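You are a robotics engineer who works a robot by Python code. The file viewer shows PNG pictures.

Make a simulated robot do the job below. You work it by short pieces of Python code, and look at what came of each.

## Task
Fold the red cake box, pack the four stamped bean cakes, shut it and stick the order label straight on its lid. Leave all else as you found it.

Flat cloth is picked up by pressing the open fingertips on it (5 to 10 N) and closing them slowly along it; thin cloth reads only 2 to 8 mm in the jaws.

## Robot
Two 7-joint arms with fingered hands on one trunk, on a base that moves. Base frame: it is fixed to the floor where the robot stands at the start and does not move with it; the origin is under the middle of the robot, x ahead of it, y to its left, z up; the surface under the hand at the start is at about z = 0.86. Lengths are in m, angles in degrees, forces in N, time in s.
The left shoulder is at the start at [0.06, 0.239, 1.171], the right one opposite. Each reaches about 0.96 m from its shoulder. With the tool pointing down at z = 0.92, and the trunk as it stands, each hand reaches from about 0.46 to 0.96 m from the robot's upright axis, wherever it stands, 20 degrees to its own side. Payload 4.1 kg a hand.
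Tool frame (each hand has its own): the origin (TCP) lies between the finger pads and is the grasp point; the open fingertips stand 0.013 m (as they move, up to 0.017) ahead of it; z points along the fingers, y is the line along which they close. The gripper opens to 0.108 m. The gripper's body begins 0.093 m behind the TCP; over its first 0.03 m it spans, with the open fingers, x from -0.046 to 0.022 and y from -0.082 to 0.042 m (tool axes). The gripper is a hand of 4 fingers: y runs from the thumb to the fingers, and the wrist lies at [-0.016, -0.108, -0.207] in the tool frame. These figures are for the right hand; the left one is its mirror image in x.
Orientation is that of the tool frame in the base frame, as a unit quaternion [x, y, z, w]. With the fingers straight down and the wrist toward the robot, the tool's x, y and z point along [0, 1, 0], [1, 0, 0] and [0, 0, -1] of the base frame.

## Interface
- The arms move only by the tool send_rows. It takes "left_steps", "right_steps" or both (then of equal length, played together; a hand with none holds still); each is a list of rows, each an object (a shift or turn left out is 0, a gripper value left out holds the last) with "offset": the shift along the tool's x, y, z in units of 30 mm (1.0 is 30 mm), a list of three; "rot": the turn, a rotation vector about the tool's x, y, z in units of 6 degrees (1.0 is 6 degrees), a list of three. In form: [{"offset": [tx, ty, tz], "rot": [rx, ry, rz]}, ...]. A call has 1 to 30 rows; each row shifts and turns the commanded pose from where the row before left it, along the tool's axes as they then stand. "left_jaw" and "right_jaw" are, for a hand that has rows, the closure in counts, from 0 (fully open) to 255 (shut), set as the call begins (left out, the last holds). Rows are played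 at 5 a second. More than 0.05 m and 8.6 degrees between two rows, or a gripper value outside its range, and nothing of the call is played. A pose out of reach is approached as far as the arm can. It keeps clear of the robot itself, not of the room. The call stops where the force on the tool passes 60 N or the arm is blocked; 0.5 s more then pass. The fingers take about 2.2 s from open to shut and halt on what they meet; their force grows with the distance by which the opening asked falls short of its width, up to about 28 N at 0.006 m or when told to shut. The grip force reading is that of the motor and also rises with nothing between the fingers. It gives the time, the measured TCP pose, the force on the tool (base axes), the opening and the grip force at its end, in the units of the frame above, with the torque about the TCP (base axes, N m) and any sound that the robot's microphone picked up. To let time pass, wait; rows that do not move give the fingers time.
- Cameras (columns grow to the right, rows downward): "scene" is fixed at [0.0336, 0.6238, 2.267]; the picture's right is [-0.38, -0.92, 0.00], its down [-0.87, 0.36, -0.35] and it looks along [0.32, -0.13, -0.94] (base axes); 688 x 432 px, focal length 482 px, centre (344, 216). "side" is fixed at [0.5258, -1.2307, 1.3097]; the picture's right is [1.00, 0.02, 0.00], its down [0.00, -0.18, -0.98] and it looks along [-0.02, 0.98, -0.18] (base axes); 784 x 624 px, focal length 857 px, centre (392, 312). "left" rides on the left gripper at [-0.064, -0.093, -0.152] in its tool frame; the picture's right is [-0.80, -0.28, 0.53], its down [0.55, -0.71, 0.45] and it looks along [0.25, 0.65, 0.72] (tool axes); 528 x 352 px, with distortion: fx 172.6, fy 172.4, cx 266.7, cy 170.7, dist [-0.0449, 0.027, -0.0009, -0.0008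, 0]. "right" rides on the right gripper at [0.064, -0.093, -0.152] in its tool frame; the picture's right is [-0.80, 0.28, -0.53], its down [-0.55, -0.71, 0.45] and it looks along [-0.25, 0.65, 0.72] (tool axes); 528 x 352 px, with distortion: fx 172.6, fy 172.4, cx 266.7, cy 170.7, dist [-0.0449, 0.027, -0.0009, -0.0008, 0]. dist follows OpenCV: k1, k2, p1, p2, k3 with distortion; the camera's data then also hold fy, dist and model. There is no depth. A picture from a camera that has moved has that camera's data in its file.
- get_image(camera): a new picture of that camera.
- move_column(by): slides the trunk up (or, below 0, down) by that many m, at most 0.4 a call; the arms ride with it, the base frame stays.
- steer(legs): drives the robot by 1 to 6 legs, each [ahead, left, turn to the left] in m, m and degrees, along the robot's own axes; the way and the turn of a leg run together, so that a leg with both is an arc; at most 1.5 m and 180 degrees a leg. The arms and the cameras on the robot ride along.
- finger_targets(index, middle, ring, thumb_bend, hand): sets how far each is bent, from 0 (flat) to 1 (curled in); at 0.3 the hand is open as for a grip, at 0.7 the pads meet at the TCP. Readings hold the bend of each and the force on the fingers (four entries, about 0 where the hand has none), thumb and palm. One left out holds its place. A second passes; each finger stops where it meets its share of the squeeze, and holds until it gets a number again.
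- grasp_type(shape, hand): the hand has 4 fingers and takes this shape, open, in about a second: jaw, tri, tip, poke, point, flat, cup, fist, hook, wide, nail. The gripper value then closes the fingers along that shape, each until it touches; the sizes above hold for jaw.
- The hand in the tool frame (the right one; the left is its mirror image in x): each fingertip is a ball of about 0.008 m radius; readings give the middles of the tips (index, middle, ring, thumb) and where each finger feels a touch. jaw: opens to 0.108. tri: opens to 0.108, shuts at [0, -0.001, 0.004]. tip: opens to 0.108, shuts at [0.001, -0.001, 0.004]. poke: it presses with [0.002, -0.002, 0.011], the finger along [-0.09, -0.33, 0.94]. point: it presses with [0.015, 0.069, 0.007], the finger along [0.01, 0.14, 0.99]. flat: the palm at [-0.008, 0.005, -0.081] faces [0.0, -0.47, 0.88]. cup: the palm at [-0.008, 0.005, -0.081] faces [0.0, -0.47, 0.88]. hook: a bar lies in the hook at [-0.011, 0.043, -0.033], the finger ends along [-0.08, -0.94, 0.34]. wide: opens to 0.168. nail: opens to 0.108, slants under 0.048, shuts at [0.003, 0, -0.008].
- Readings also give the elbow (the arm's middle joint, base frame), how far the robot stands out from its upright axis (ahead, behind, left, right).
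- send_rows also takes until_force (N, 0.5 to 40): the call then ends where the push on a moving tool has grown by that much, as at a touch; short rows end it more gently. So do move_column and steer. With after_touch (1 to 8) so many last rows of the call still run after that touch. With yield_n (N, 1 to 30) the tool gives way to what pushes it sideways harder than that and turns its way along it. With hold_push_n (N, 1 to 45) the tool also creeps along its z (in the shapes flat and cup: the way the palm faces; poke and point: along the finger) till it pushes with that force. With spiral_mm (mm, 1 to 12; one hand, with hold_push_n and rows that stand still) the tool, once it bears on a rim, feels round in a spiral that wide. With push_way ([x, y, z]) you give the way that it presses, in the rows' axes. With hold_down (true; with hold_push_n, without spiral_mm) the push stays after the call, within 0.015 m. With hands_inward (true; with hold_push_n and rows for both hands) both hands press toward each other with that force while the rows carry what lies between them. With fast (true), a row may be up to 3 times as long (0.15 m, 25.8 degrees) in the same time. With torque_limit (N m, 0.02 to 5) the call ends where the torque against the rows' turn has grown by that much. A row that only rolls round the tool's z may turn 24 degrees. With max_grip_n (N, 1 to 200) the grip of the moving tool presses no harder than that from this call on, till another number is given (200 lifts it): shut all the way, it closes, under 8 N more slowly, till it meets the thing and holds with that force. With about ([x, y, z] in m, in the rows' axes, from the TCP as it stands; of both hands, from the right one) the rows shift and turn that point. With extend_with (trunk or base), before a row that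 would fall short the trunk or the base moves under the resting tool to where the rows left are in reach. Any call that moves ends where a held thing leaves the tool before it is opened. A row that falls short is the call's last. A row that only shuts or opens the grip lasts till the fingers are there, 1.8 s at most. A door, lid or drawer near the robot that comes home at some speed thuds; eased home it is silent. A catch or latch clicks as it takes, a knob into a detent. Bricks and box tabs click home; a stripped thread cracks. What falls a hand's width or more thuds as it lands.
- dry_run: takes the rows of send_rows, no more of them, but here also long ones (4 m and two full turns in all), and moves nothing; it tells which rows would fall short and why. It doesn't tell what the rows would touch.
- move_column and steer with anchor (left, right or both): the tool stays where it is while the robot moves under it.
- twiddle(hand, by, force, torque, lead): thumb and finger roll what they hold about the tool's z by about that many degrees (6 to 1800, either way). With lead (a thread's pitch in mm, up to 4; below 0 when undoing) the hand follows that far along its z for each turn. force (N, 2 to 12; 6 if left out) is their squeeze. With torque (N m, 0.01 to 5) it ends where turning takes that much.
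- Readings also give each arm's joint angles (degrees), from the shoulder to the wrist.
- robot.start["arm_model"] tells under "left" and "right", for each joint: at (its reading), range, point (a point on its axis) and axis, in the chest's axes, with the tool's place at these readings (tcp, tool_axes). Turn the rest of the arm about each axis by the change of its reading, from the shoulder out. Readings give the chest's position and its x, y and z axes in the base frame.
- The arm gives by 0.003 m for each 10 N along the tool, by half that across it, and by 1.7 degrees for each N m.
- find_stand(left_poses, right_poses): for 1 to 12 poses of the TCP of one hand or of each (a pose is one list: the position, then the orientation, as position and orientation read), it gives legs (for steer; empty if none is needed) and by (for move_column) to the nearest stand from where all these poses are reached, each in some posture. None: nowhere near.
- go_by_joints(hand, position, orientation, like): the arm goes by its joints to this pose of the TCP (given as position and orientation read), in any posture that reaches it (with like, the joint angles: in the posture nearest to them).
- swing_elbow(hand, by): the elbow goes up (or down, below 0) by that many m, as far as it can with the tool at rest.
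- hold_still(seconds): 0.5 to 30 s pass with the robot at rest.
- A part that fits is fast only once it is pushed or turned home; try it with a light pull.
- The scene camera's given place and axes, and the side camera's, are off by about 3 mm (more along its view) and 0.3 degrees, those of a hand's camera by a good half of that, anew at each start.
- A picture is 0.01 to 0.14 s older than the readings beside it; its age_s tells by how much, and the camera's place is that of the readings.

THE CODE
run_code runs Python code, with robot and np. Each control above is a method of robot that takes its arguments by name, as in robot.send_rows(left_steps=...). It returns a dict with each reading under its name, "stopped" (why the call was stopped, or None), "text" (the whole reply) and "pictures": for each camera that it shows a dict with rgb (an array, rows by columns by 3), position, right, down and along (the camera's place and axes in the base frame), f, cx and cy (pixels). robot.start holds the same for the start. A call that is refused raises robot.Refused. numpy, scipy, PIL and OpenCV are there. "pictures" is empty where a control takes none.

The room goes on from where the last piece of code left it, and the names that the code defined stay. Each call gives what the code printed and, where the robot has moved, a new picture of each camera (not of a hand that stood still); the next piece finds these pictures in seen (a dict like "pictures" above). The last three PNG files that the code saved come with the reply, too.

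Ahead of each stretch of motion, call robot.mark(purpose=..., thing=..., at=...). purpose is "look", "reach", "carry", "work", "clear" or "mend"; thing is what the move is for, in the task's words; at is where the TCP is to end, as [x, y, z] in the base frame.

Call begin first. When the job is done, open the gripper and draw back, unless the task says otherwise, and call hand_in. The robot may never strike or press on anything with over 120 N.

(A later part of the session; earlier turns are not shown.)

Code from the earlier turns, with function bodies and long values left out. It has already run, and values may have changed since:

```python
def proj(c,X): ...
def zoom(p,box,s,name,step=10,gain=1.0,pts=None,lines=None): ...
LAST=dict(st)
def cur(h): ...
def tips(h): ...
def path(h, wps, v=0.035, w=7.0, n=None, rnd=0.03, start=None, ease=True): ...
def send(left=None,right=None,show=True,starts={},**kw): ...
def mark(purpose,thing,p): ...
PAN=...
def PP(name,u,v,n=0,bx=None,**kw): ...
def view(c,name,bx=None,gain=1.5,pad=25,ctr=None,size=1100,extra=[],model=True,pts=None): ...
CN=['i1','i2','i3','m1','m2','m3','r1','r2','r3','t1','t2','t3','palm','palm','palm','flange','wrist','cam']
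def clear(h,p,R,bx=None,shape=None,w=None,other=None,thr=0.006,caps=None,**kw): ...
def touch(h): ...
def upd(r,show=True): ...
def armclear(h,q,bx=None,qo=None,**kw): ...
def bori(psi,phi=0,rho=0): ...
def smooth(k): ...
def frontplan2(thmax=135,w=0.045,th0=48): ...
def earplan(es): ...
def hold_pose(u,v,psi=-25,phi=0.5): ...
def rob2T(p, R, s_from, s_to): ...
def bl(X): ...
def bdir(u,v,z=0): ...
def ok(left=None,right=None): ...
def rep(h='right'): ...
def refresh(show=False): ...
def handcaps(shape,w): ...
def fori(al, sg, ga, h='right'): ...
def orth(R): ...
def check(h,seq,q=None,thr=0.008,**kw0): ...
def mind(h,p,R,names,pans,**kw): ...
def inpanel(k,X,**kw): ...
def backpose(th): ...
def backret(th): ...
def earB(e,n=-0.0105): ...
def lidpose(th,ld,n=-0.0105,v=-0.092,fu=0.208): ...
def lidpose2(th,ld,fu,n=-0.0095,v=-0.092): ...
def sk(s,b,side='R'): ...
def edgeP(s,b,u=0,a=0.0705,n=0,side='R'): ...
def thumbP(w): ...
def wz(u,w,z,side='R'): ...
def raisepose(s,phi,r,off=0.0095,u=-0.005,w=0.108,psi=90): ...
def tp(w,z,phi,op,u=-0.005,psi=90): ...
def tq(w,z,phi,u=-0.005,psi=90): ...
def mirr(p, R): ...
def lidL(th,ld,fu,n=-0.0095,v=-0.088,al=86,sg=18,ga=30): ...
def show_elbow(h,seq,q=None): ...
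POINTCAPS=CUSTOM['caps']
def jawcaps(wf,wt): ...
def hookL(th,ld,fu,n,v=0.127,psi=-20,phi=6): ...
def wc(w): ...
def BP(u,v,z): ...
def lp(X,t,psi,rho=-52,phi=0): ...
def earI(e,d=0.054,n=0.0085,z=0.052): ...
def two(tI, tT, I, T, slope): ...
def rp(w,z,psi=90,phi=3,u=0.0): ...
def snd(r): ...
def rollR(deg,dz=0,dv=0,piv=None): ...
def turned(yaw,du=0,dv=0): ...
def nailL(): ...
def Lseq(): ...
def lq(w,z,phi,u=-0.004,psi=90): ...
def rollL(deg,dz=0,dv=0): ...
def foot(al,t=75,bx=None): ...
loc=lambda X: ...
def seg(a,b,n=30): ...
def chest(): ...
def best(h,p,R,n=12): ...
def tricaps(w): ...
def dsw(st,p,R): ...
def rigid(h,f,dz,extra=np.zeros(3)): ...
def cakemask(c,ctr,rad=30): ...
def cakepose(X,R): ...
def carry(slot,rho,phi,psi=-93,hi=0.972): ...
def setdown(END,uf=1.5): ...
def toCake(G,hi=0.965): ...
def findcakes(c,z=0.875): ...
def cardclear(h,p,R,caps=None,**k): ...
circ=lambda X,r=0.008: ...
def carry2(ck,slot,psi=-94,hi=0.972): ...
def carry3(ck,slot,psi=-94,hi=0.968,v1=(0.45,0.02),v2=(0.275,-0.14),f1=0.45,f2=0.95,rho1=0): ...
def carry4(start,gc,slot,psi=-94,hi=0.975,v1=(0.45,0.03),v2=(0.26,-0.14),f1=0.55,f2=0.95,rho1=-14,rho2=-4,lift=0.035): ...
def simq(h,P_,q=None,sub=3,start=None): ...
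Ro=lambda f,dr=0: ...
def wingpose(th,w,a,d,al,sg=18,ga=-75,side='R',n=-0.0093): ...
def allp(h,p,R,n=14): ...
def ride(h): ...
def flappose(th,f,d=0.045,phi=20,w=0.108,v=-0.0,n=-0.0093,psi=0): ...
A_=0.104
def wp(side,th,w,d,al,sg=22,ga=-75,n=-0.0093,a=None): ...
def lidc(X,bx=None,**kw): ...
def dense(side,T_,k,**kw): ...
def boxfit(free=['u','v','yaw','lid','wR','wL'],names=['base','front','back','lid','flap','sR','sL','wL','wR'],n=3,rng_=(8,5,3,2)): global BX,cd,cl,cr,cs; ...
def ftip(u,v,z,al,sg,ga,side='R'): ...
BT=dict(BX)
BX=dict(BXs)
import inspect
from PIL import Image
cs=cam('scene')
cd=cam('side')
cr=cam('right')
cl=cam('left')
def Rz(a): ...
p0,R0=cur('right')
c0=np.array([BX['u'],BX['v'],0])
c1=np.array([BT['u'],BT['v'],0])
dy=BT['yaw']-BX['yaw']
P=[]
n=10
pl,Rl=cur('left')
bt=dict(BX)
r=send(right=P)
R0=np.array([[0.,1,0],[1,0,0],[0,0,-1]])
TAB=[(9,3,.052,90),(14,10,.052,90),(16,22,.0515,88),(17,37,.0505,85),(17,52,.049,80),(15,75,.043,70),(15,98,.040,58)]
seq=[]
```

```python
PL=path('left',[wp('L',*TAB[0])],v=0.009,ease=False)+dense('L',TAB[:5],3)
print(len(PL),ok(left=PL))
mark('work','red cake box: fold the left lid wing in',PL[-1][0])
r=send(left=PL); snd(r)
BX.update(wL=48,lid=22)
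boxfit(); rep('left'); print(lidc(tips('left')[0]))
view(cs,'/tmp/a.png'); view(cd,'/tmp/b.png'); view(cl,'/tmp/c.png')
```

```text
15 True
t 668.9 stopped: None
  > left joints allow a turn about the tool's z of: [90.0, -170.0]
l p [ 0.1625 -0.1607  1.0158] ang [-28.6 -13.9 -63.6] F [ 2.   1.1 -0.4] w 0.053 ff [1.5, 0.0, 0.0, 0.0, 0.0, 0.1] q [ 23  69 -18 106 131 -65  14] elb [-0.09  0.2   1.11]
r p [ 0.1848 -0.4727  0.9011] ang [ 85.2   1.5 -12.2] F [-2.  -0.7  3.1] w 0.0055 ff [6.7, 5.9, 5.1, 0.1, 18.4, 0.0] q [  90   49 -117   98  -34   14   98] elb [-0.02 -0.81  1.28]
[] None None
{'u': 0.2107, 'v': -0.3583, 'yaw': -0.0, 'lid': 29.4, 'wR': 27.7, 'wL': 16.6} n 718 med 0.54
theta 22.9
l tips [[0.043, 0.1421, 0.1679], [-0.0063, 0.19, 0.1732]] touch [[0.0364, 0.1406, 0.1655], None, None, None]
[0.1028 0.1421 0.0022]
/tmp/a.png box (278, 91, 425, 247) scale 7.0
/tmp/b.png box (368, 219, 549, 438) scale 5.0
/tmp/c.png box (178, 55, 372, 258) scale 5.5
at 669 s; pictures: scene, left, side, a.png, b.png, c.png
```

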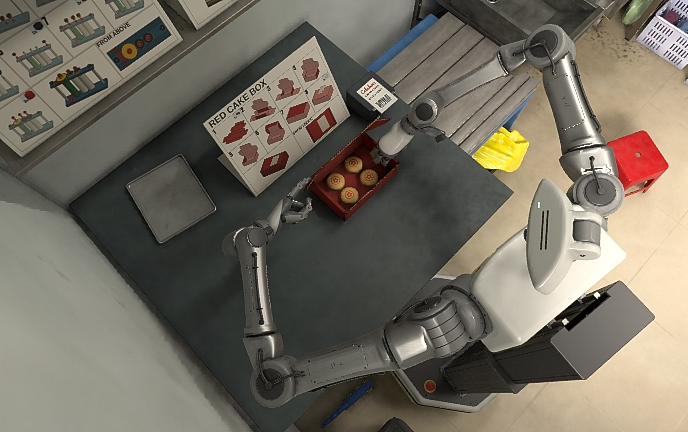

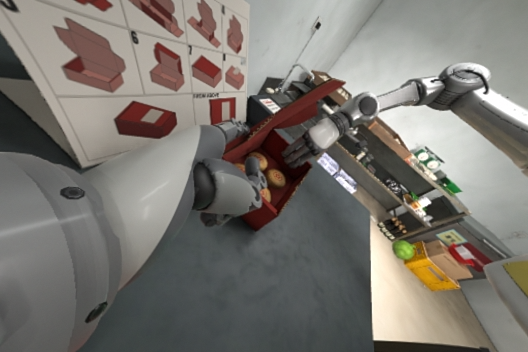

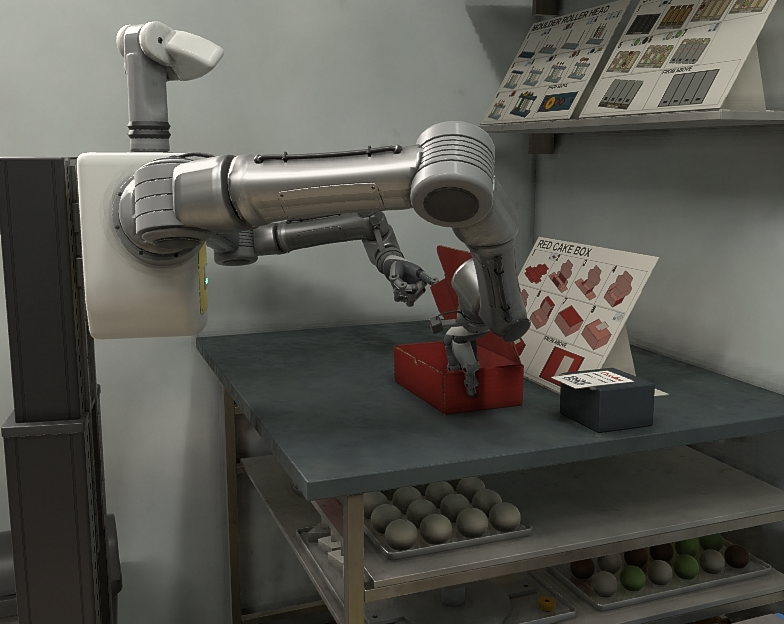

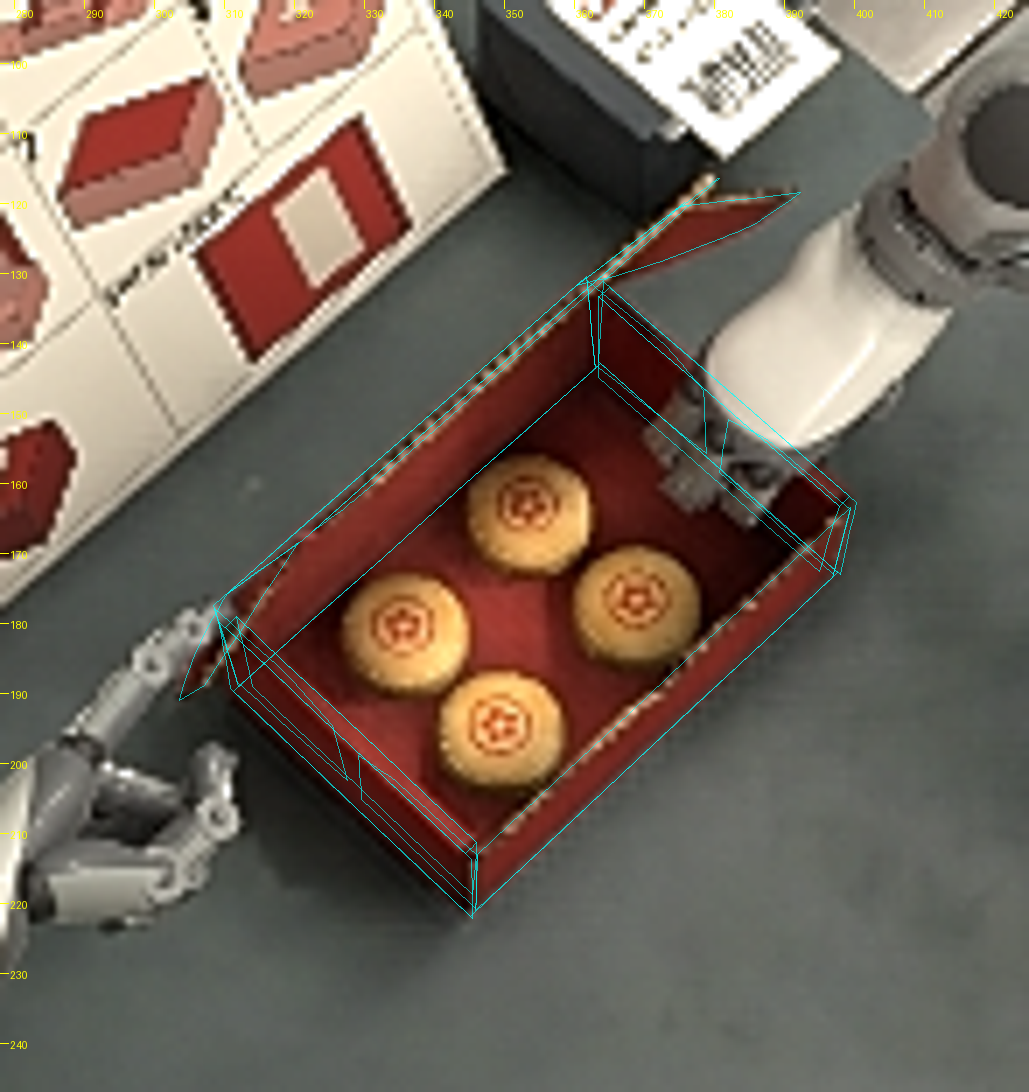

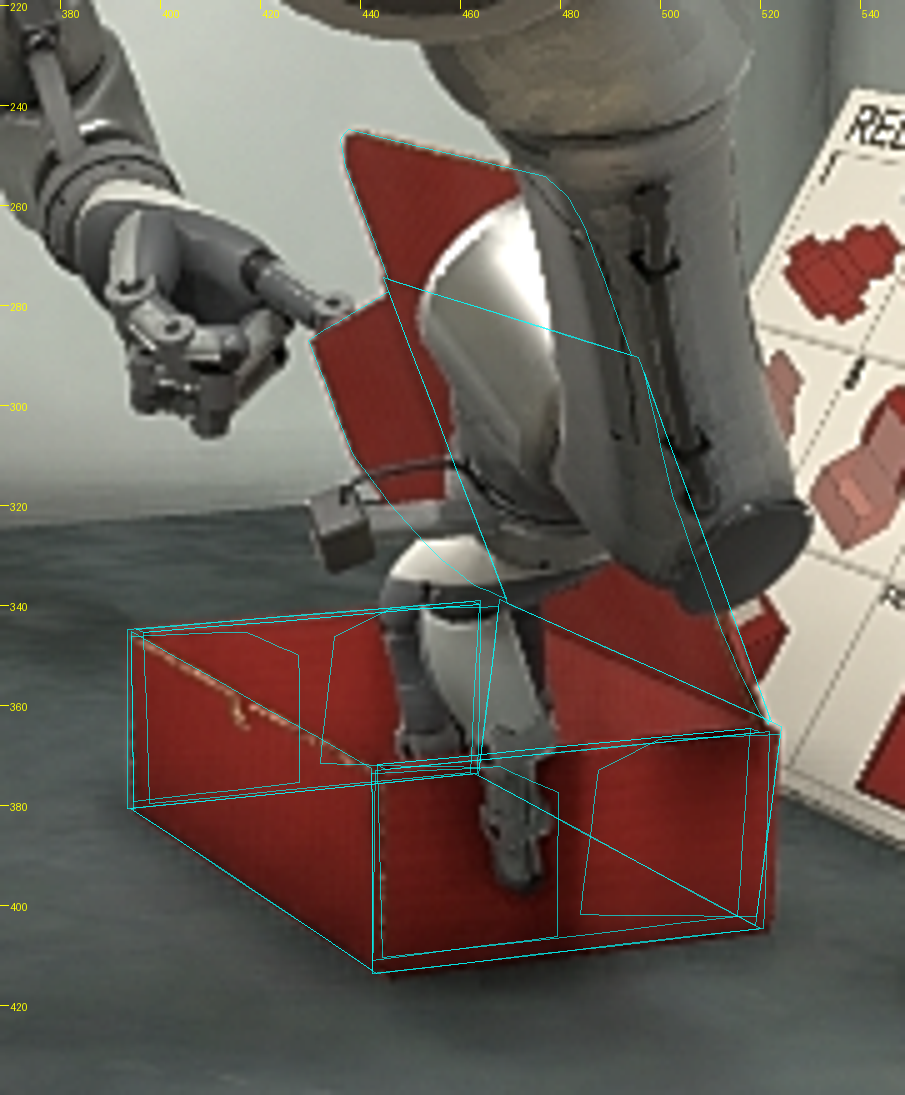

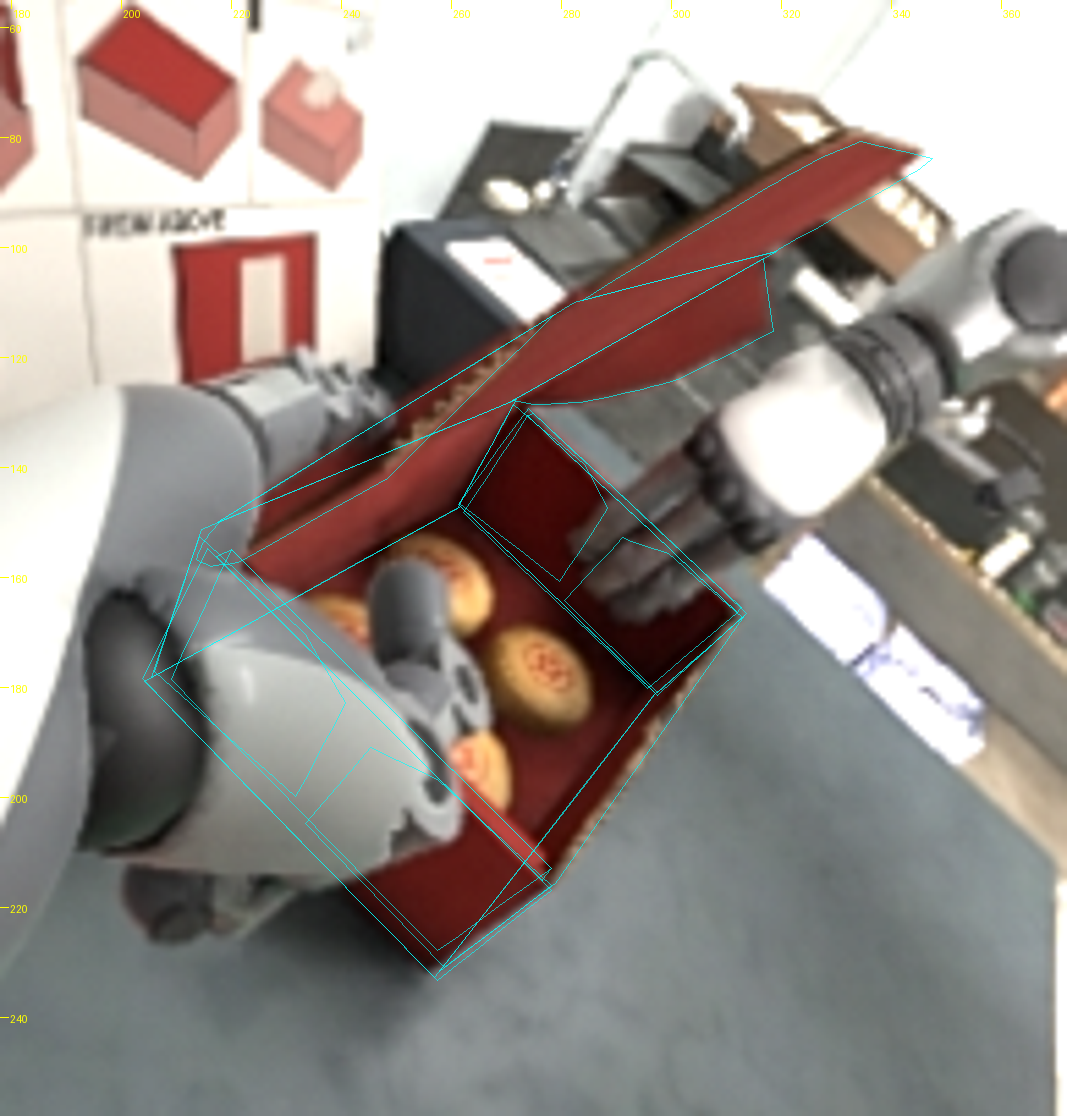

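```python
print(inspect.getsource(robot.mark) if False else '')
def wpa(side,th,w,d,al,a,sg=22,ga=-75): return wp(side,th,w,d,al,sg=sg,ga=ga,a=a)
def densea(side,T_,k,**kw):
    T_=np.array(T_,float); out=[]
    for i in range(len(T_)-1):
        for f in np.arange(1,k+1)/k: out.append(wpa(side,*(T_[i]*(1-f)+T_[i+1]*f),**kw))
    return out
TAB=[(22.9,19,.033,77,.103),(21,22,.048,80,.098),(20.5,30,.055,82,.092),(20,40,.0555,82,.088)]
seq=[(t,wpa('L',*t),dict(lid=t[0]+90-BX['back'],wL=t[1])) for t in TAB]
q=check('left',seq,caps=POINTCAPS,thr=0.006)
print(cur('left')[0],seq[0][1][0])
PL=densea('L',TAB,2)
print(len(PL),ok(left=PL))
mark('work','red cake box: fold the left lid wing in',PL[-1][0])
r=send(left=PL); snd(r)
BX.update(wL=36,lid=27)
boxfit(); rep('left'); print(lidc(tips('left')[0]))
view(cs,'/tmp/a.png'); view(cd,'/tmp/b.png'); view(cl,'/tmp/c.png')
```

```text
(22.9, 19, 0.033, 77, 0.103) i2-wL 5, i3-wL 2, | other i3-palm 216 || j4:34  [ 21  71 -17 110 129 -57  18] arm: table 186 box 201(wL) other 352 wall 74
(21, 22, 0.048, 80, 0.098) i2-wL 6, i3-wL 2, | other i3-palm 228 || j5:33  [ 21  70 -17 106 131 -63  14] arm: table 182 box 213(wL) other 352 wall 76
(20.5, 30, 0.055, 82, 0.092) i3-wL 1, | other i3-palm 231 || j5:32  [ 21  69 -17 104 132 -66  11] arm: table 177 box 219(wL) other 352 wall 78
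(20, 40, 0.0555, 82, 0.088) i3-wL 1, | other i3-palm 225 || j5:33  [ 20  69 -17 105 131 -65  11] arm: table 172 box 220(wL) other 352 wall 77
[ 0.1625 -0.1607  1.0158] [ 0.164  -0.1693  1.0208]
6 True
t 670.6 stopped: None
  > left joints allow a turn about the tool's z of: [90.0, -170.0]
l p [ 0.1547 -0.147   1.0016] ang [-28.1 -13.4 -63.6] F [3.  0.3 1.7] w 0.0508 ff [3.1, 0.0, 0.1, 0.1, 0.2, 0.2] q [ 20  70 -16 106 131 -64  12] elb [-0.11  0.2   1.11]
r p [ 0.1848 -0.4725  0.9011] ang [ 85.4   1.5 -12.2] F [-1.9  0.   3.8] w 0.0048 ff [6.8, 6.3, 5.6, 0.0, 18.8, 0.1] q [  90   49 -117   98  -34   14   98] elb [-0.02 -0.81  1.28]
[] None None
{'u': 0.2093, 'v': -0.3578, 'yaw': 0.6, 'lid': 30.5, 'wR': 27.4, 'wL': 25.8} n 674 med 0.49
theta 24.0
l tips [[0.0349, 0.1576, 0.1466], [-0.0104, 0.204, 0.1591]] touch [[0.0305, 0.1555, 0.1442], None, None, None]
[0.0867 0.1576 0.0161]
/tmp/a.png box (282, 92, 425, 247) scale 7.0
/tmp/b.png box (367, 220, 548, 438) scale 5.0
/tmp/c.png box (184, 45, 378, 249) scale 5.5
at 671 s; pictures: scene, left, side, a.png, b.png, c.png
```

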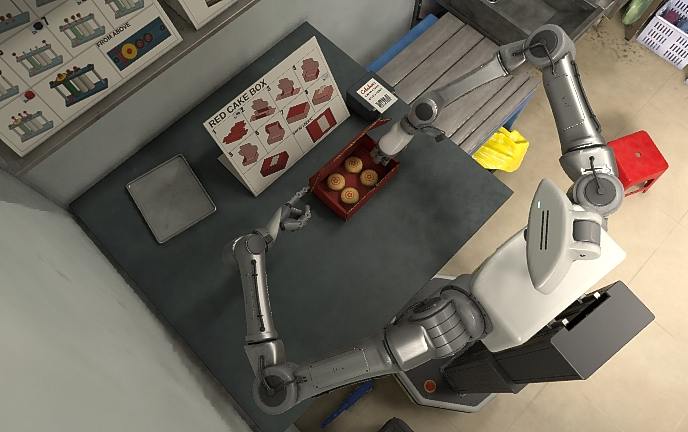

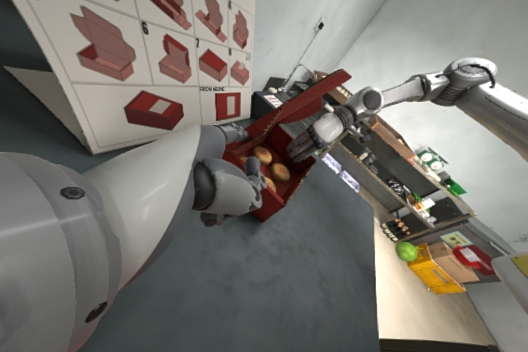

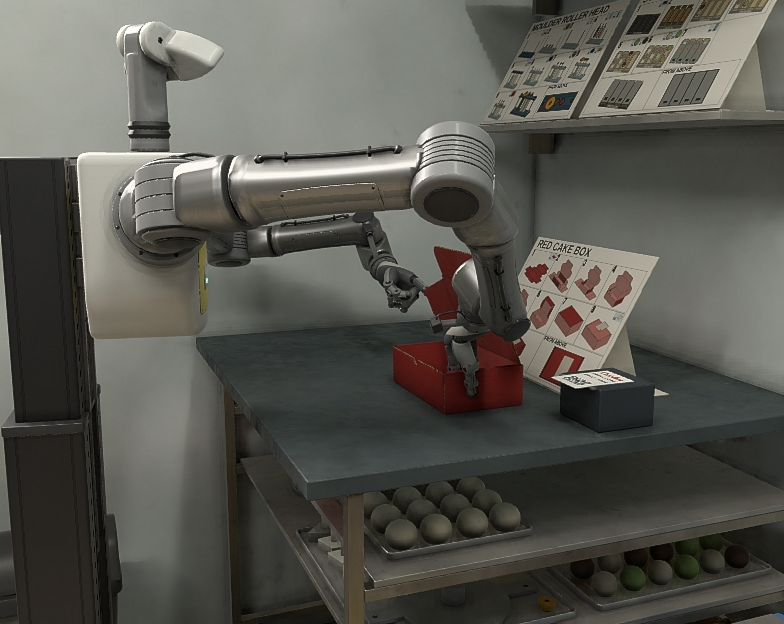

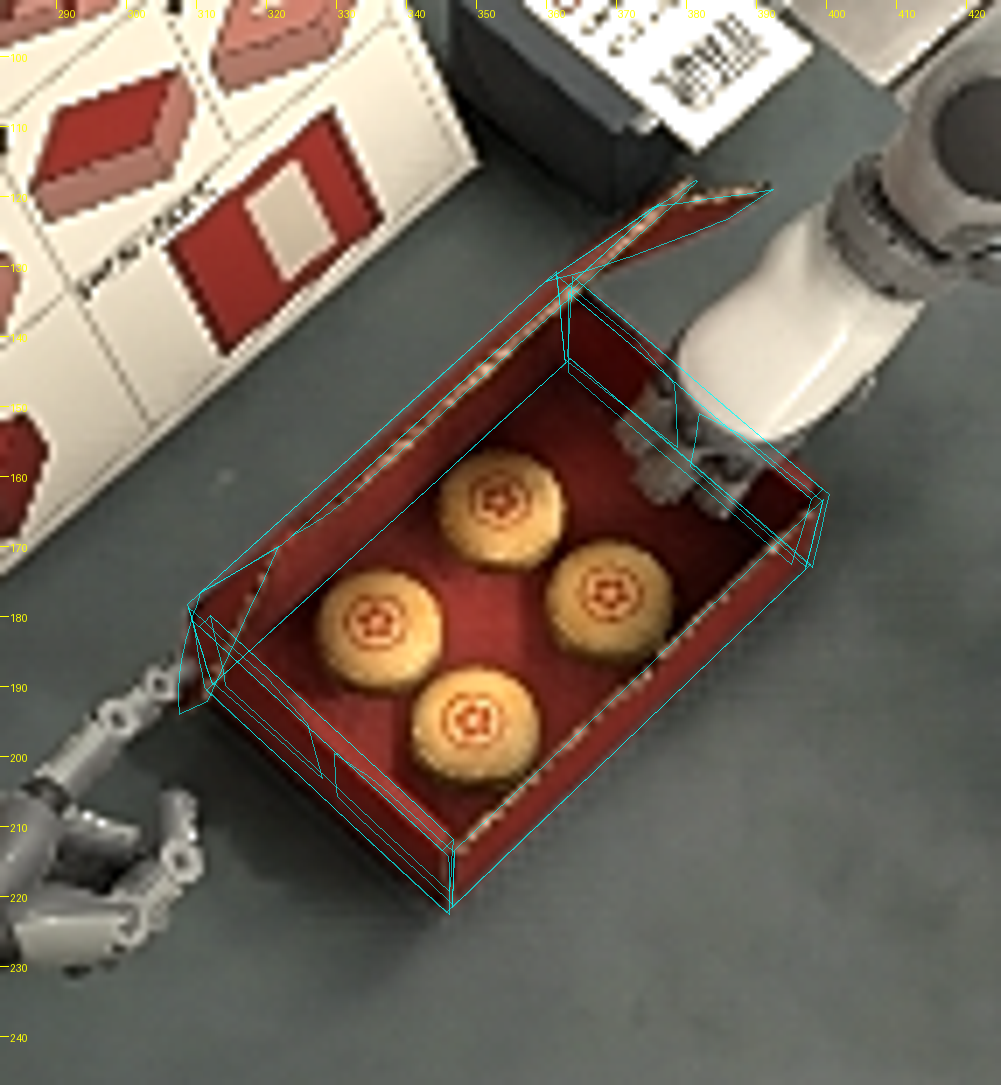

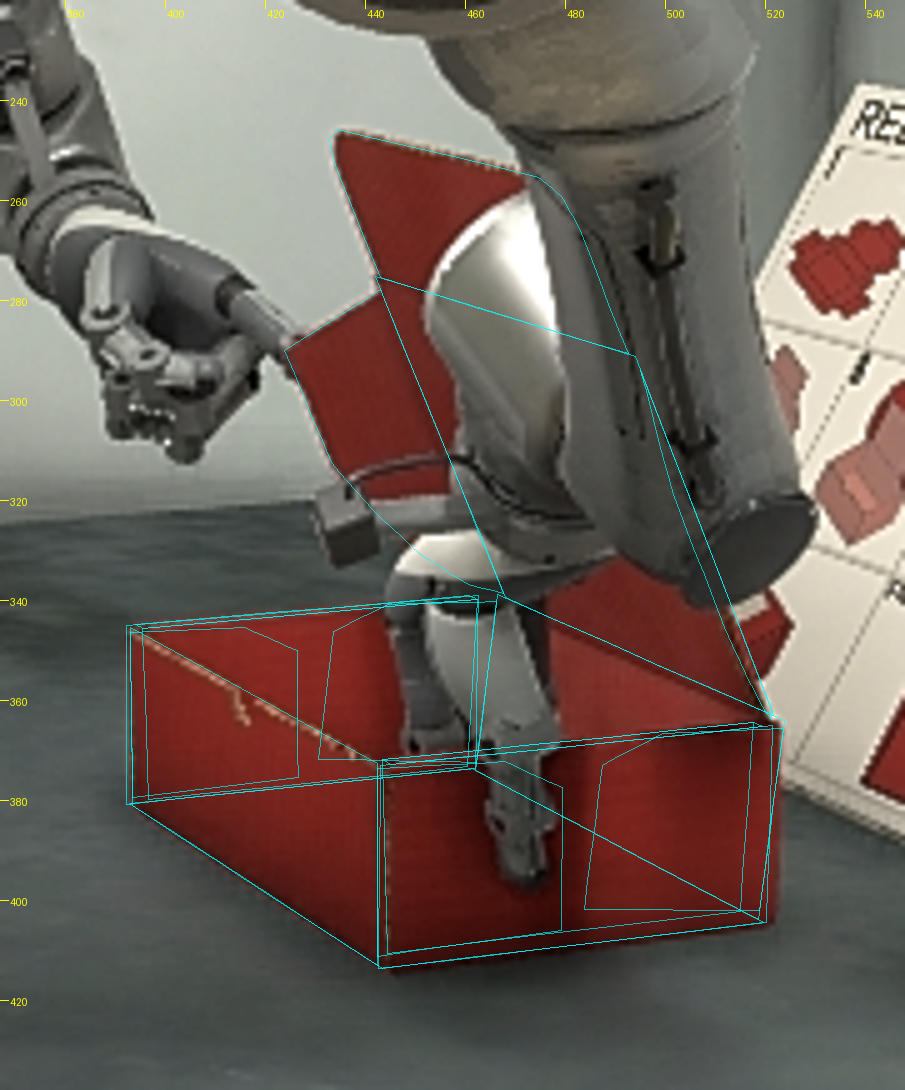

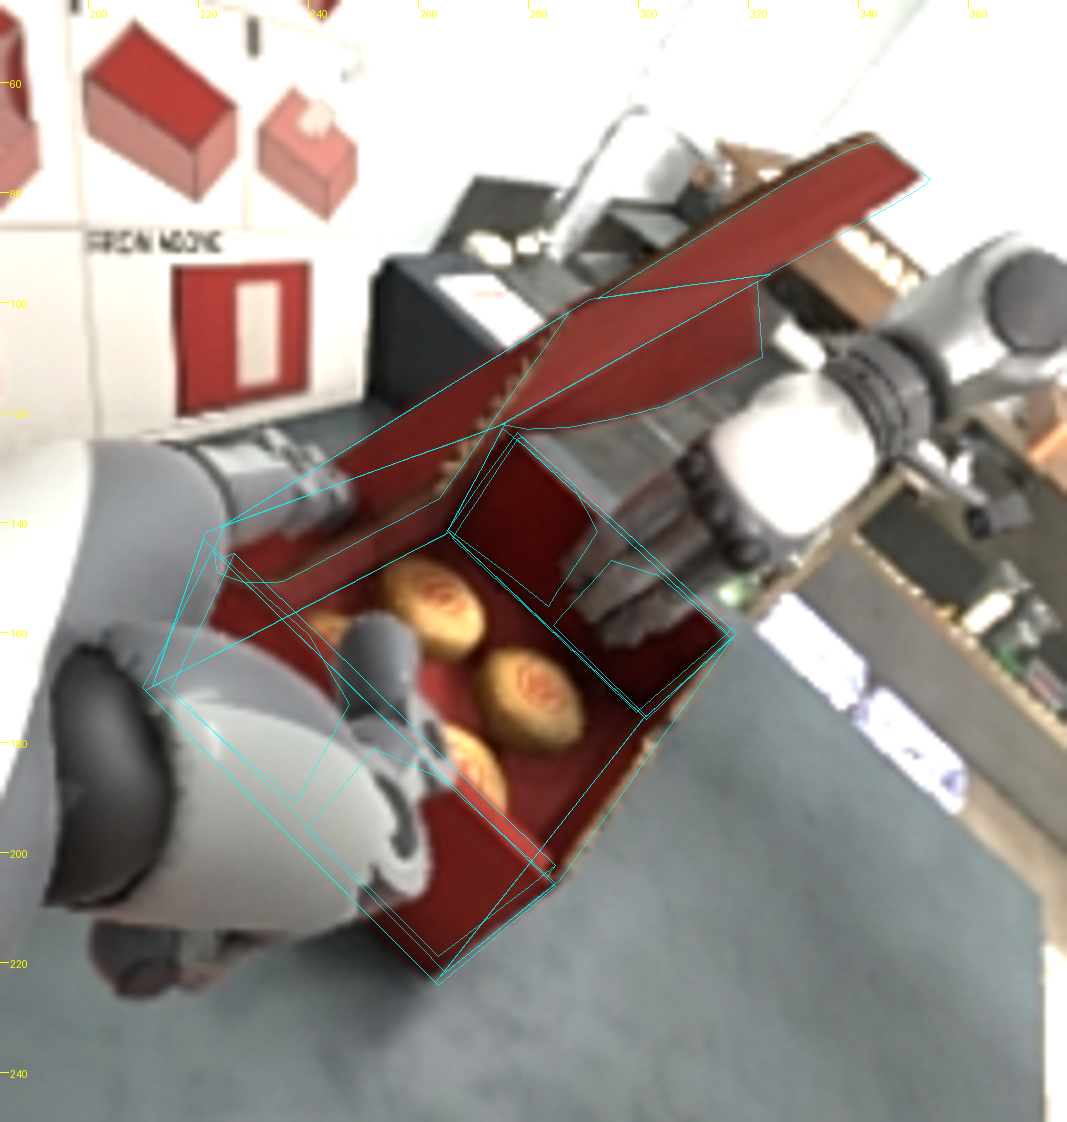

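```python
boxfit(free=['u','v','yaw','lid','wR','wL','back'],n=6)
Xr=PP('lid',0.151,-0.108); Xl=PP('lid',0.151,0.108)
for c,nm in ((cd,'side'),(cr,'right'),(cl,'left'),(cs,'scene')): print(nm,proj(c,Xr),proj(c,Xl))
Image.fromarray(cr['rgb']).resize((1584,1056),Image.BICUBIC).save('/tmp/c.png')
zoom(cd,(485,320,545,400),14,'/tmp/a.png',gain=1.8)
x,y=np.ravel(proj(cl,Xr))[:2].astype(int); zoom(cl,(x-35,y-35,x+45,y+35),13,'/tmp/b.png',gain=2.2)
print(PAN)
```

```text
{'u': 0.2092, 'v': -0.3577, 'yaw': 0.6, 'lid': 30.8, 'wR': 27.4, 'wL': 25.9, 'back': 83.3} n 668 med 0.47
theta 24.1
side [521.8927 363.1833] [468.201  339.5807]
right [343.64   237.5227] [335.7233 133.6719]
left [274.7131 122.395 ] [224.0423 140.827 ]
scene [359.7914 132.2679] [310.4817 176.7225]
{'base': (None, None, None, [(-0.0765, -0.119), (0.0765, -0.119), (0.0765, 0.119), (-0.0765, 0.119)]), 'front': ('base', (-0.0765, 0), (0, 1, 0), [(-0.0765, -0.1155), (-0.15, -0.1155), (-0.15, 0.1155), (-0.0765, 0.1155)]), 'back': ('base', (0.0765, 0), (0, -1, 0), [(0.0765, -0.1155), (0.151, -0.1155), (0.151, 0.1155), (0.0765, 0.1155)]), 'lid': ('back', (0.151, 0), (0, -1, 0), [(0.151, -0.108), (0.3, -0.108), (0.3, 0.108), (0.151, 0.108)]), 'flap': ('lid', (0.3, 0), (0, -1, 0), [(0.3, -0.103), (0.35, -0.103), (0.362, -0.098), (0.368, -0.085), (0.368, 0.085), (0.362, 0.098), (0.35, 0.103), (0.3, 0.103)]), 'eFL': ('front', (0, 0.1155), (1, 0, 0), [(-0.08, 0.1155), (-0.08, 0.188), (-0.133, 0.188), (-0.145, 0.165), (-0.148, 0.1155)]), 'eBL': ('back', (0, 0.1155), (1, 0, 0), [(0.08, 0.1155), (0.08, 0.188), (0.133, 0.188), (0.145, 0.165), (0.148, 0.1155)]), 'wL': ('lid', (0, 0.108), (1, 0, 0), [(0.153, 0.108), (0.158, 0.125), (0.172, 0.143), (0.195, 0.16), (0.218, 0.172), (0.271, 0.172), (0.294, 0.108)]), 'sL': ('base', (0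, 0.119), (1, 0, 0), [(-0.078, 0.119), (0.078, 0.119), (0.078, 0.1925), (-0.078, 0.1925)]), 'tL': ('sL', (0, 0.1925), (1, 0, 0), [(-0.074, 0.1925), (0.074, 0.1925), (0.074, 0.1995), (-0.074, 0.1995)]), 'iL': ('tL', (0, 0.1995), (1, 0, 0), [(-0.074, 0.1995), (0.074, 0.1995), (0.071, 0.27), (-0.071, 0.27)]), 'eFR': ('front', (0, -0.1155), (-1, 0, 0), [(-0.08, -0.1155), (-0.08, -0.188), (-0.133, -0.188), (-0.145, -0.165), (-0.148, -0.1155)]), 'eBR': ('back', (0, -0.1155), (-1, 0, 0), [(0.08, -0.1155), (0.08, -0.188), (0.133, -0.188), (0.145, -0.165), (0.148, -0.1155)]), 'wR': ('lid', (0, -0.108), (-1, 0, 0), [(0.153, -0.108), (0.158, -0.125), (0.172, -0.143), (0.195, -0.16), (0.218, -0.172), (0.271, -0.172), (0.294, -0.108)]), 'sR': ('base', (0, -0.119), (-1, 0, 0), [(-0.078, -0.119), (0.078, -0.119), (0.078, -0.1925), (-0.078, -0.1925)]), 'tR': ('sR', (0, -0.1925), (-1, 0, 0), [(-0.074, -0.1925), (0.074, -0.1925), (0.074, -0.1995), (-0.074, -0.1995)]), 'iR': ('tR', (0, -0.1995), (-1, 0, 0), [(-0.074, -0.1995), (0.074, -0.1995), (0.071, -0.27), (-0.071, -0.27)])}
at 671 s; pictures: c.png, a.png, b.png
```

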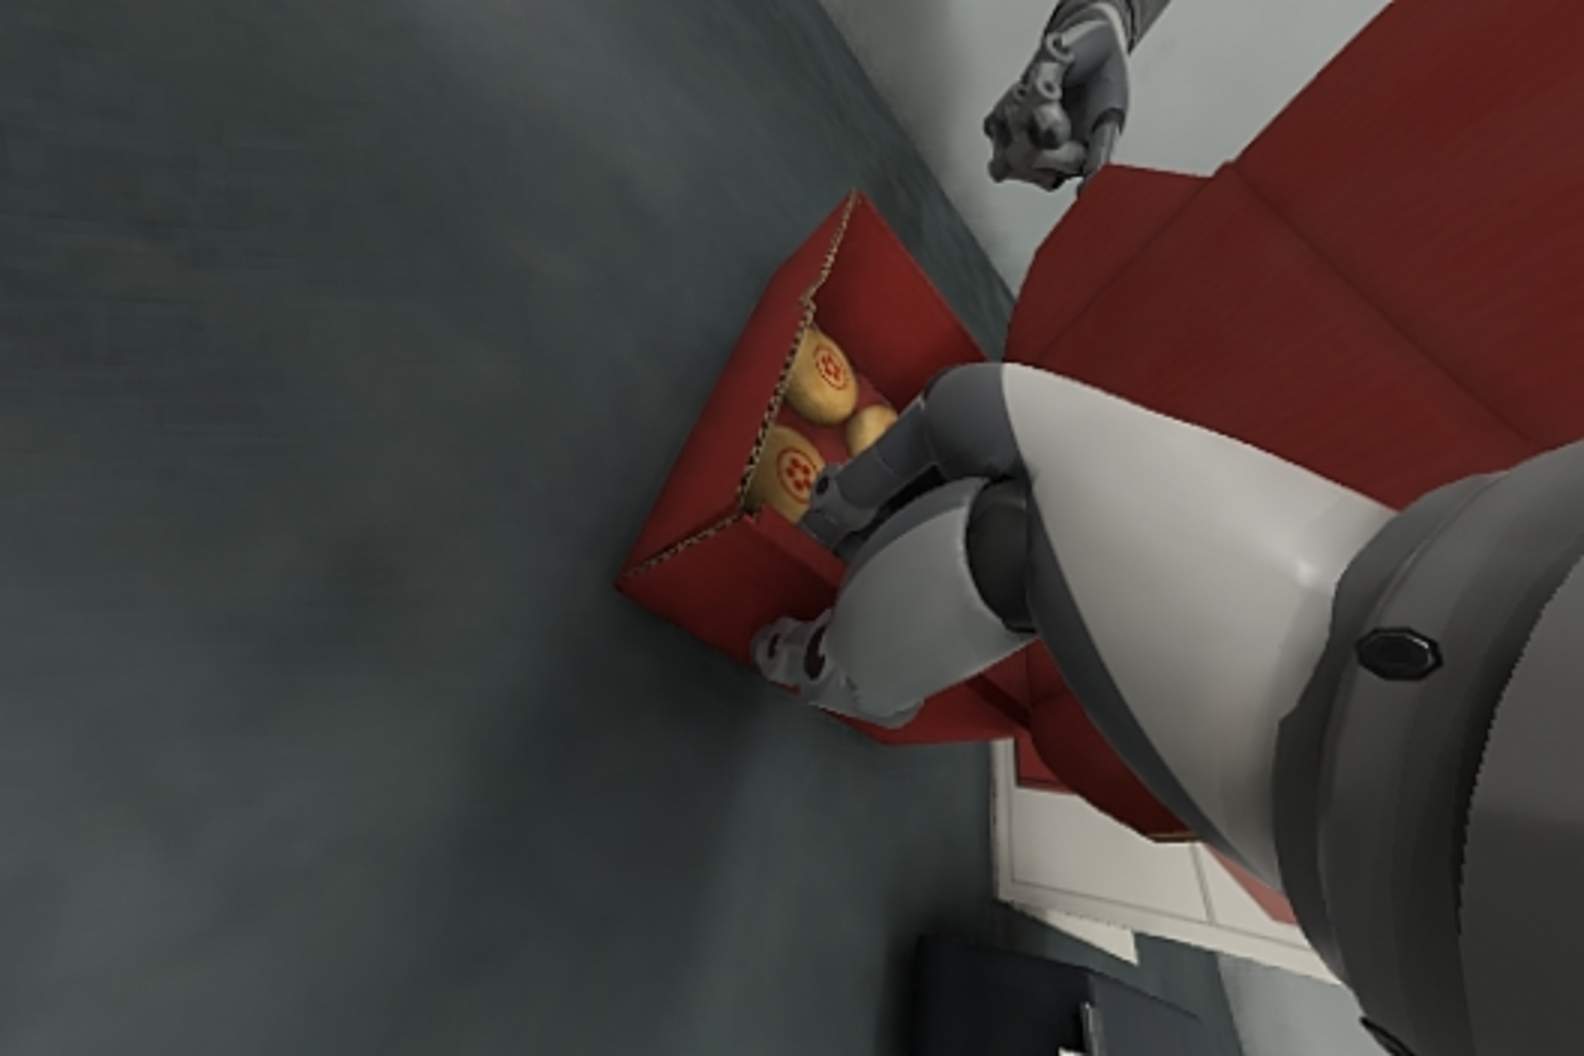

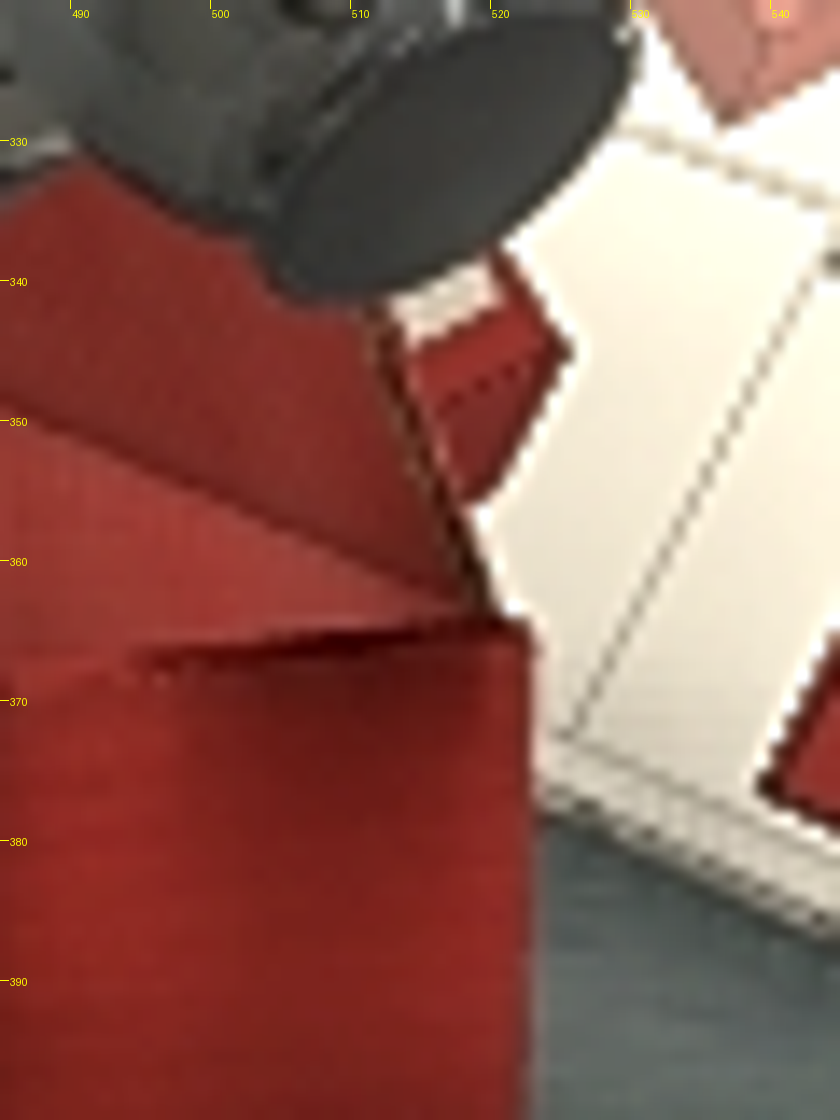

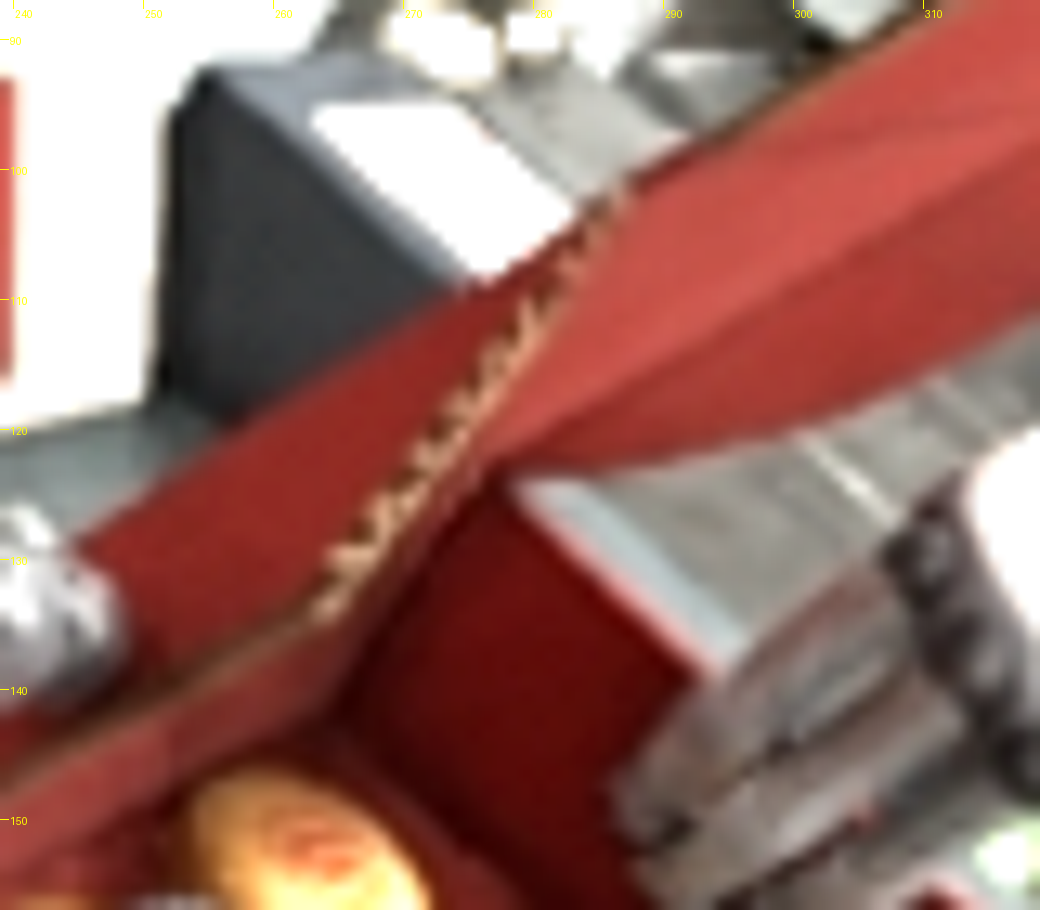

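```python
r=robot.hold_still(seconds=1.0); upd(r,False)
for h in ('left','right'):
    F=np.array(r[h+'_mean force']); print(h,'meanF T',Rz(-22.23)@F,'tq',Rz(-22.23)@np.array(r[h+'_wrist_torque']),r[h+'_finger forces'],r[h+'_fingertips'][0],r[h+'_bend'],r.get(h+'_touch'))
print(r['text'][-600:])
```

```text
left meanF T [1.6929 1.1554 1.03  ] tq [-0.034  -0.0833  0.11  ] [1.7, 0.0, 0.0, 0.0, 0.0, 0.1] [-0.0113, 0.1029, -0.0252] [0.01, 0.94, 0.95, 1.0] [[-0.0122, 0.1003, -0.0189], None, None, None]
right meanF T [-1.2953 -0.1296  3.47  ] tq [-0.1005 -0.0345  0.27  ] [5.5, 6.6, 6.7, 0.0, 18.5, 0.0] [0.0085, 0.0069, 0.0043] [0.7, 0.7, 0.68, 0.66] [[0.0084, 0.0007, 0.004], [-0.0102, 0.0037, 0.0024], [-0.028, 0.0056, -0.0003], [0.0018, -0.0075, 0.0035]]
gertips: [[0.0085, 0.0069, 0.0043], [-0.0101, 0.008, 0.0026], [-0.027, 0.0107, -0.0003], [0.0002, -0.013, 0.0032]]
right_touch: [[0.0084, 0.0007, 0.004], [-0.0102, 0.0037, 0.0024], [-0.028, 0.0056, -0.0003], [0.0018, -0.0075, 0.0035]]
right_joint angles: [90.4, 49.2, -116.6, 97.8, -34.4, 14.5, 97.9]
right_elbow: [0.5777, -0.1509, 1.2832]
trunk travel left (down, up): [-0.728, 0.212]
robot x, y, heading: [0.0588, 0.1371, 13.9]
stands out: [0.637, 0.289, 0.669, 0.49]
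chest position: [0.0651, 0.1445, 1.2232]
chest axes: [[0.9712, 0.2383, -0.0035], [-0.2383, 0.9712, -0.0012], [0.0032, 0.002, 1.0]]
at 672 s; pictures: scene, side
```

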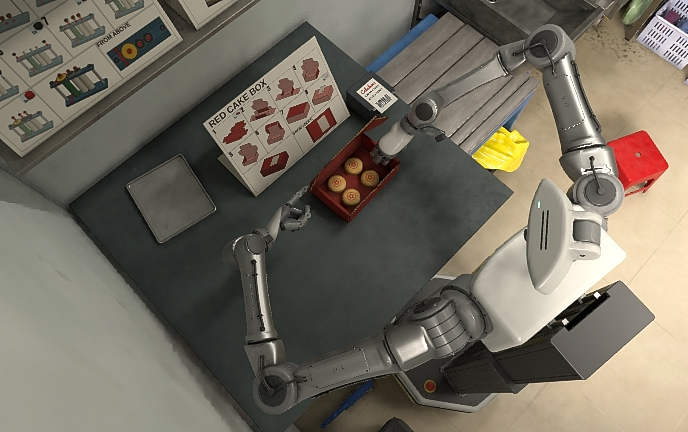

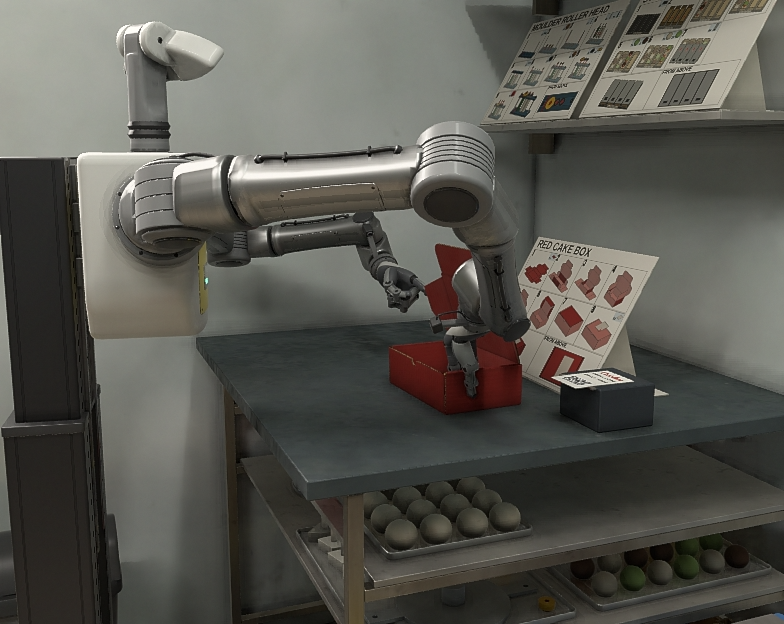

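```python
BX.update(yaw=2.5,u=0.205,lid=27)
boxfit(n=6); rep('left'); print(lidc(tips('left')[0]), lidc(touch('left')[0]))
view(cs,'/tmp/a.png'); view(cd,'/tmp/b.png')
zoom(cr,(280,40,440,200),6,'/tmp/c.png',gain=2.0)
```

```text
{'u': 0.2041, 'v': -0.3574, 'yaw': 3.0, 'lid': 27.3, 'wR': 27.1, 'wL': 18.6} n 737 med 0.43
theta 20.6
l tips [[0.0491, 0.1536, 0.15], [0.0025, 0.2033, 0.1588]] touch [[0.0429, 0.1511, 0.1483], None, None, None]
[0.0839 0.1536 0.007 ] [0.0844 0.1511 0.0134]
/tmp/a.png box (281, 89, 426, 249) scale 7.0
/tmp/b.png box (363, 218, 547, 439) scale 5.0
at 672 s; pictures: a.png, b.png, c.png
```

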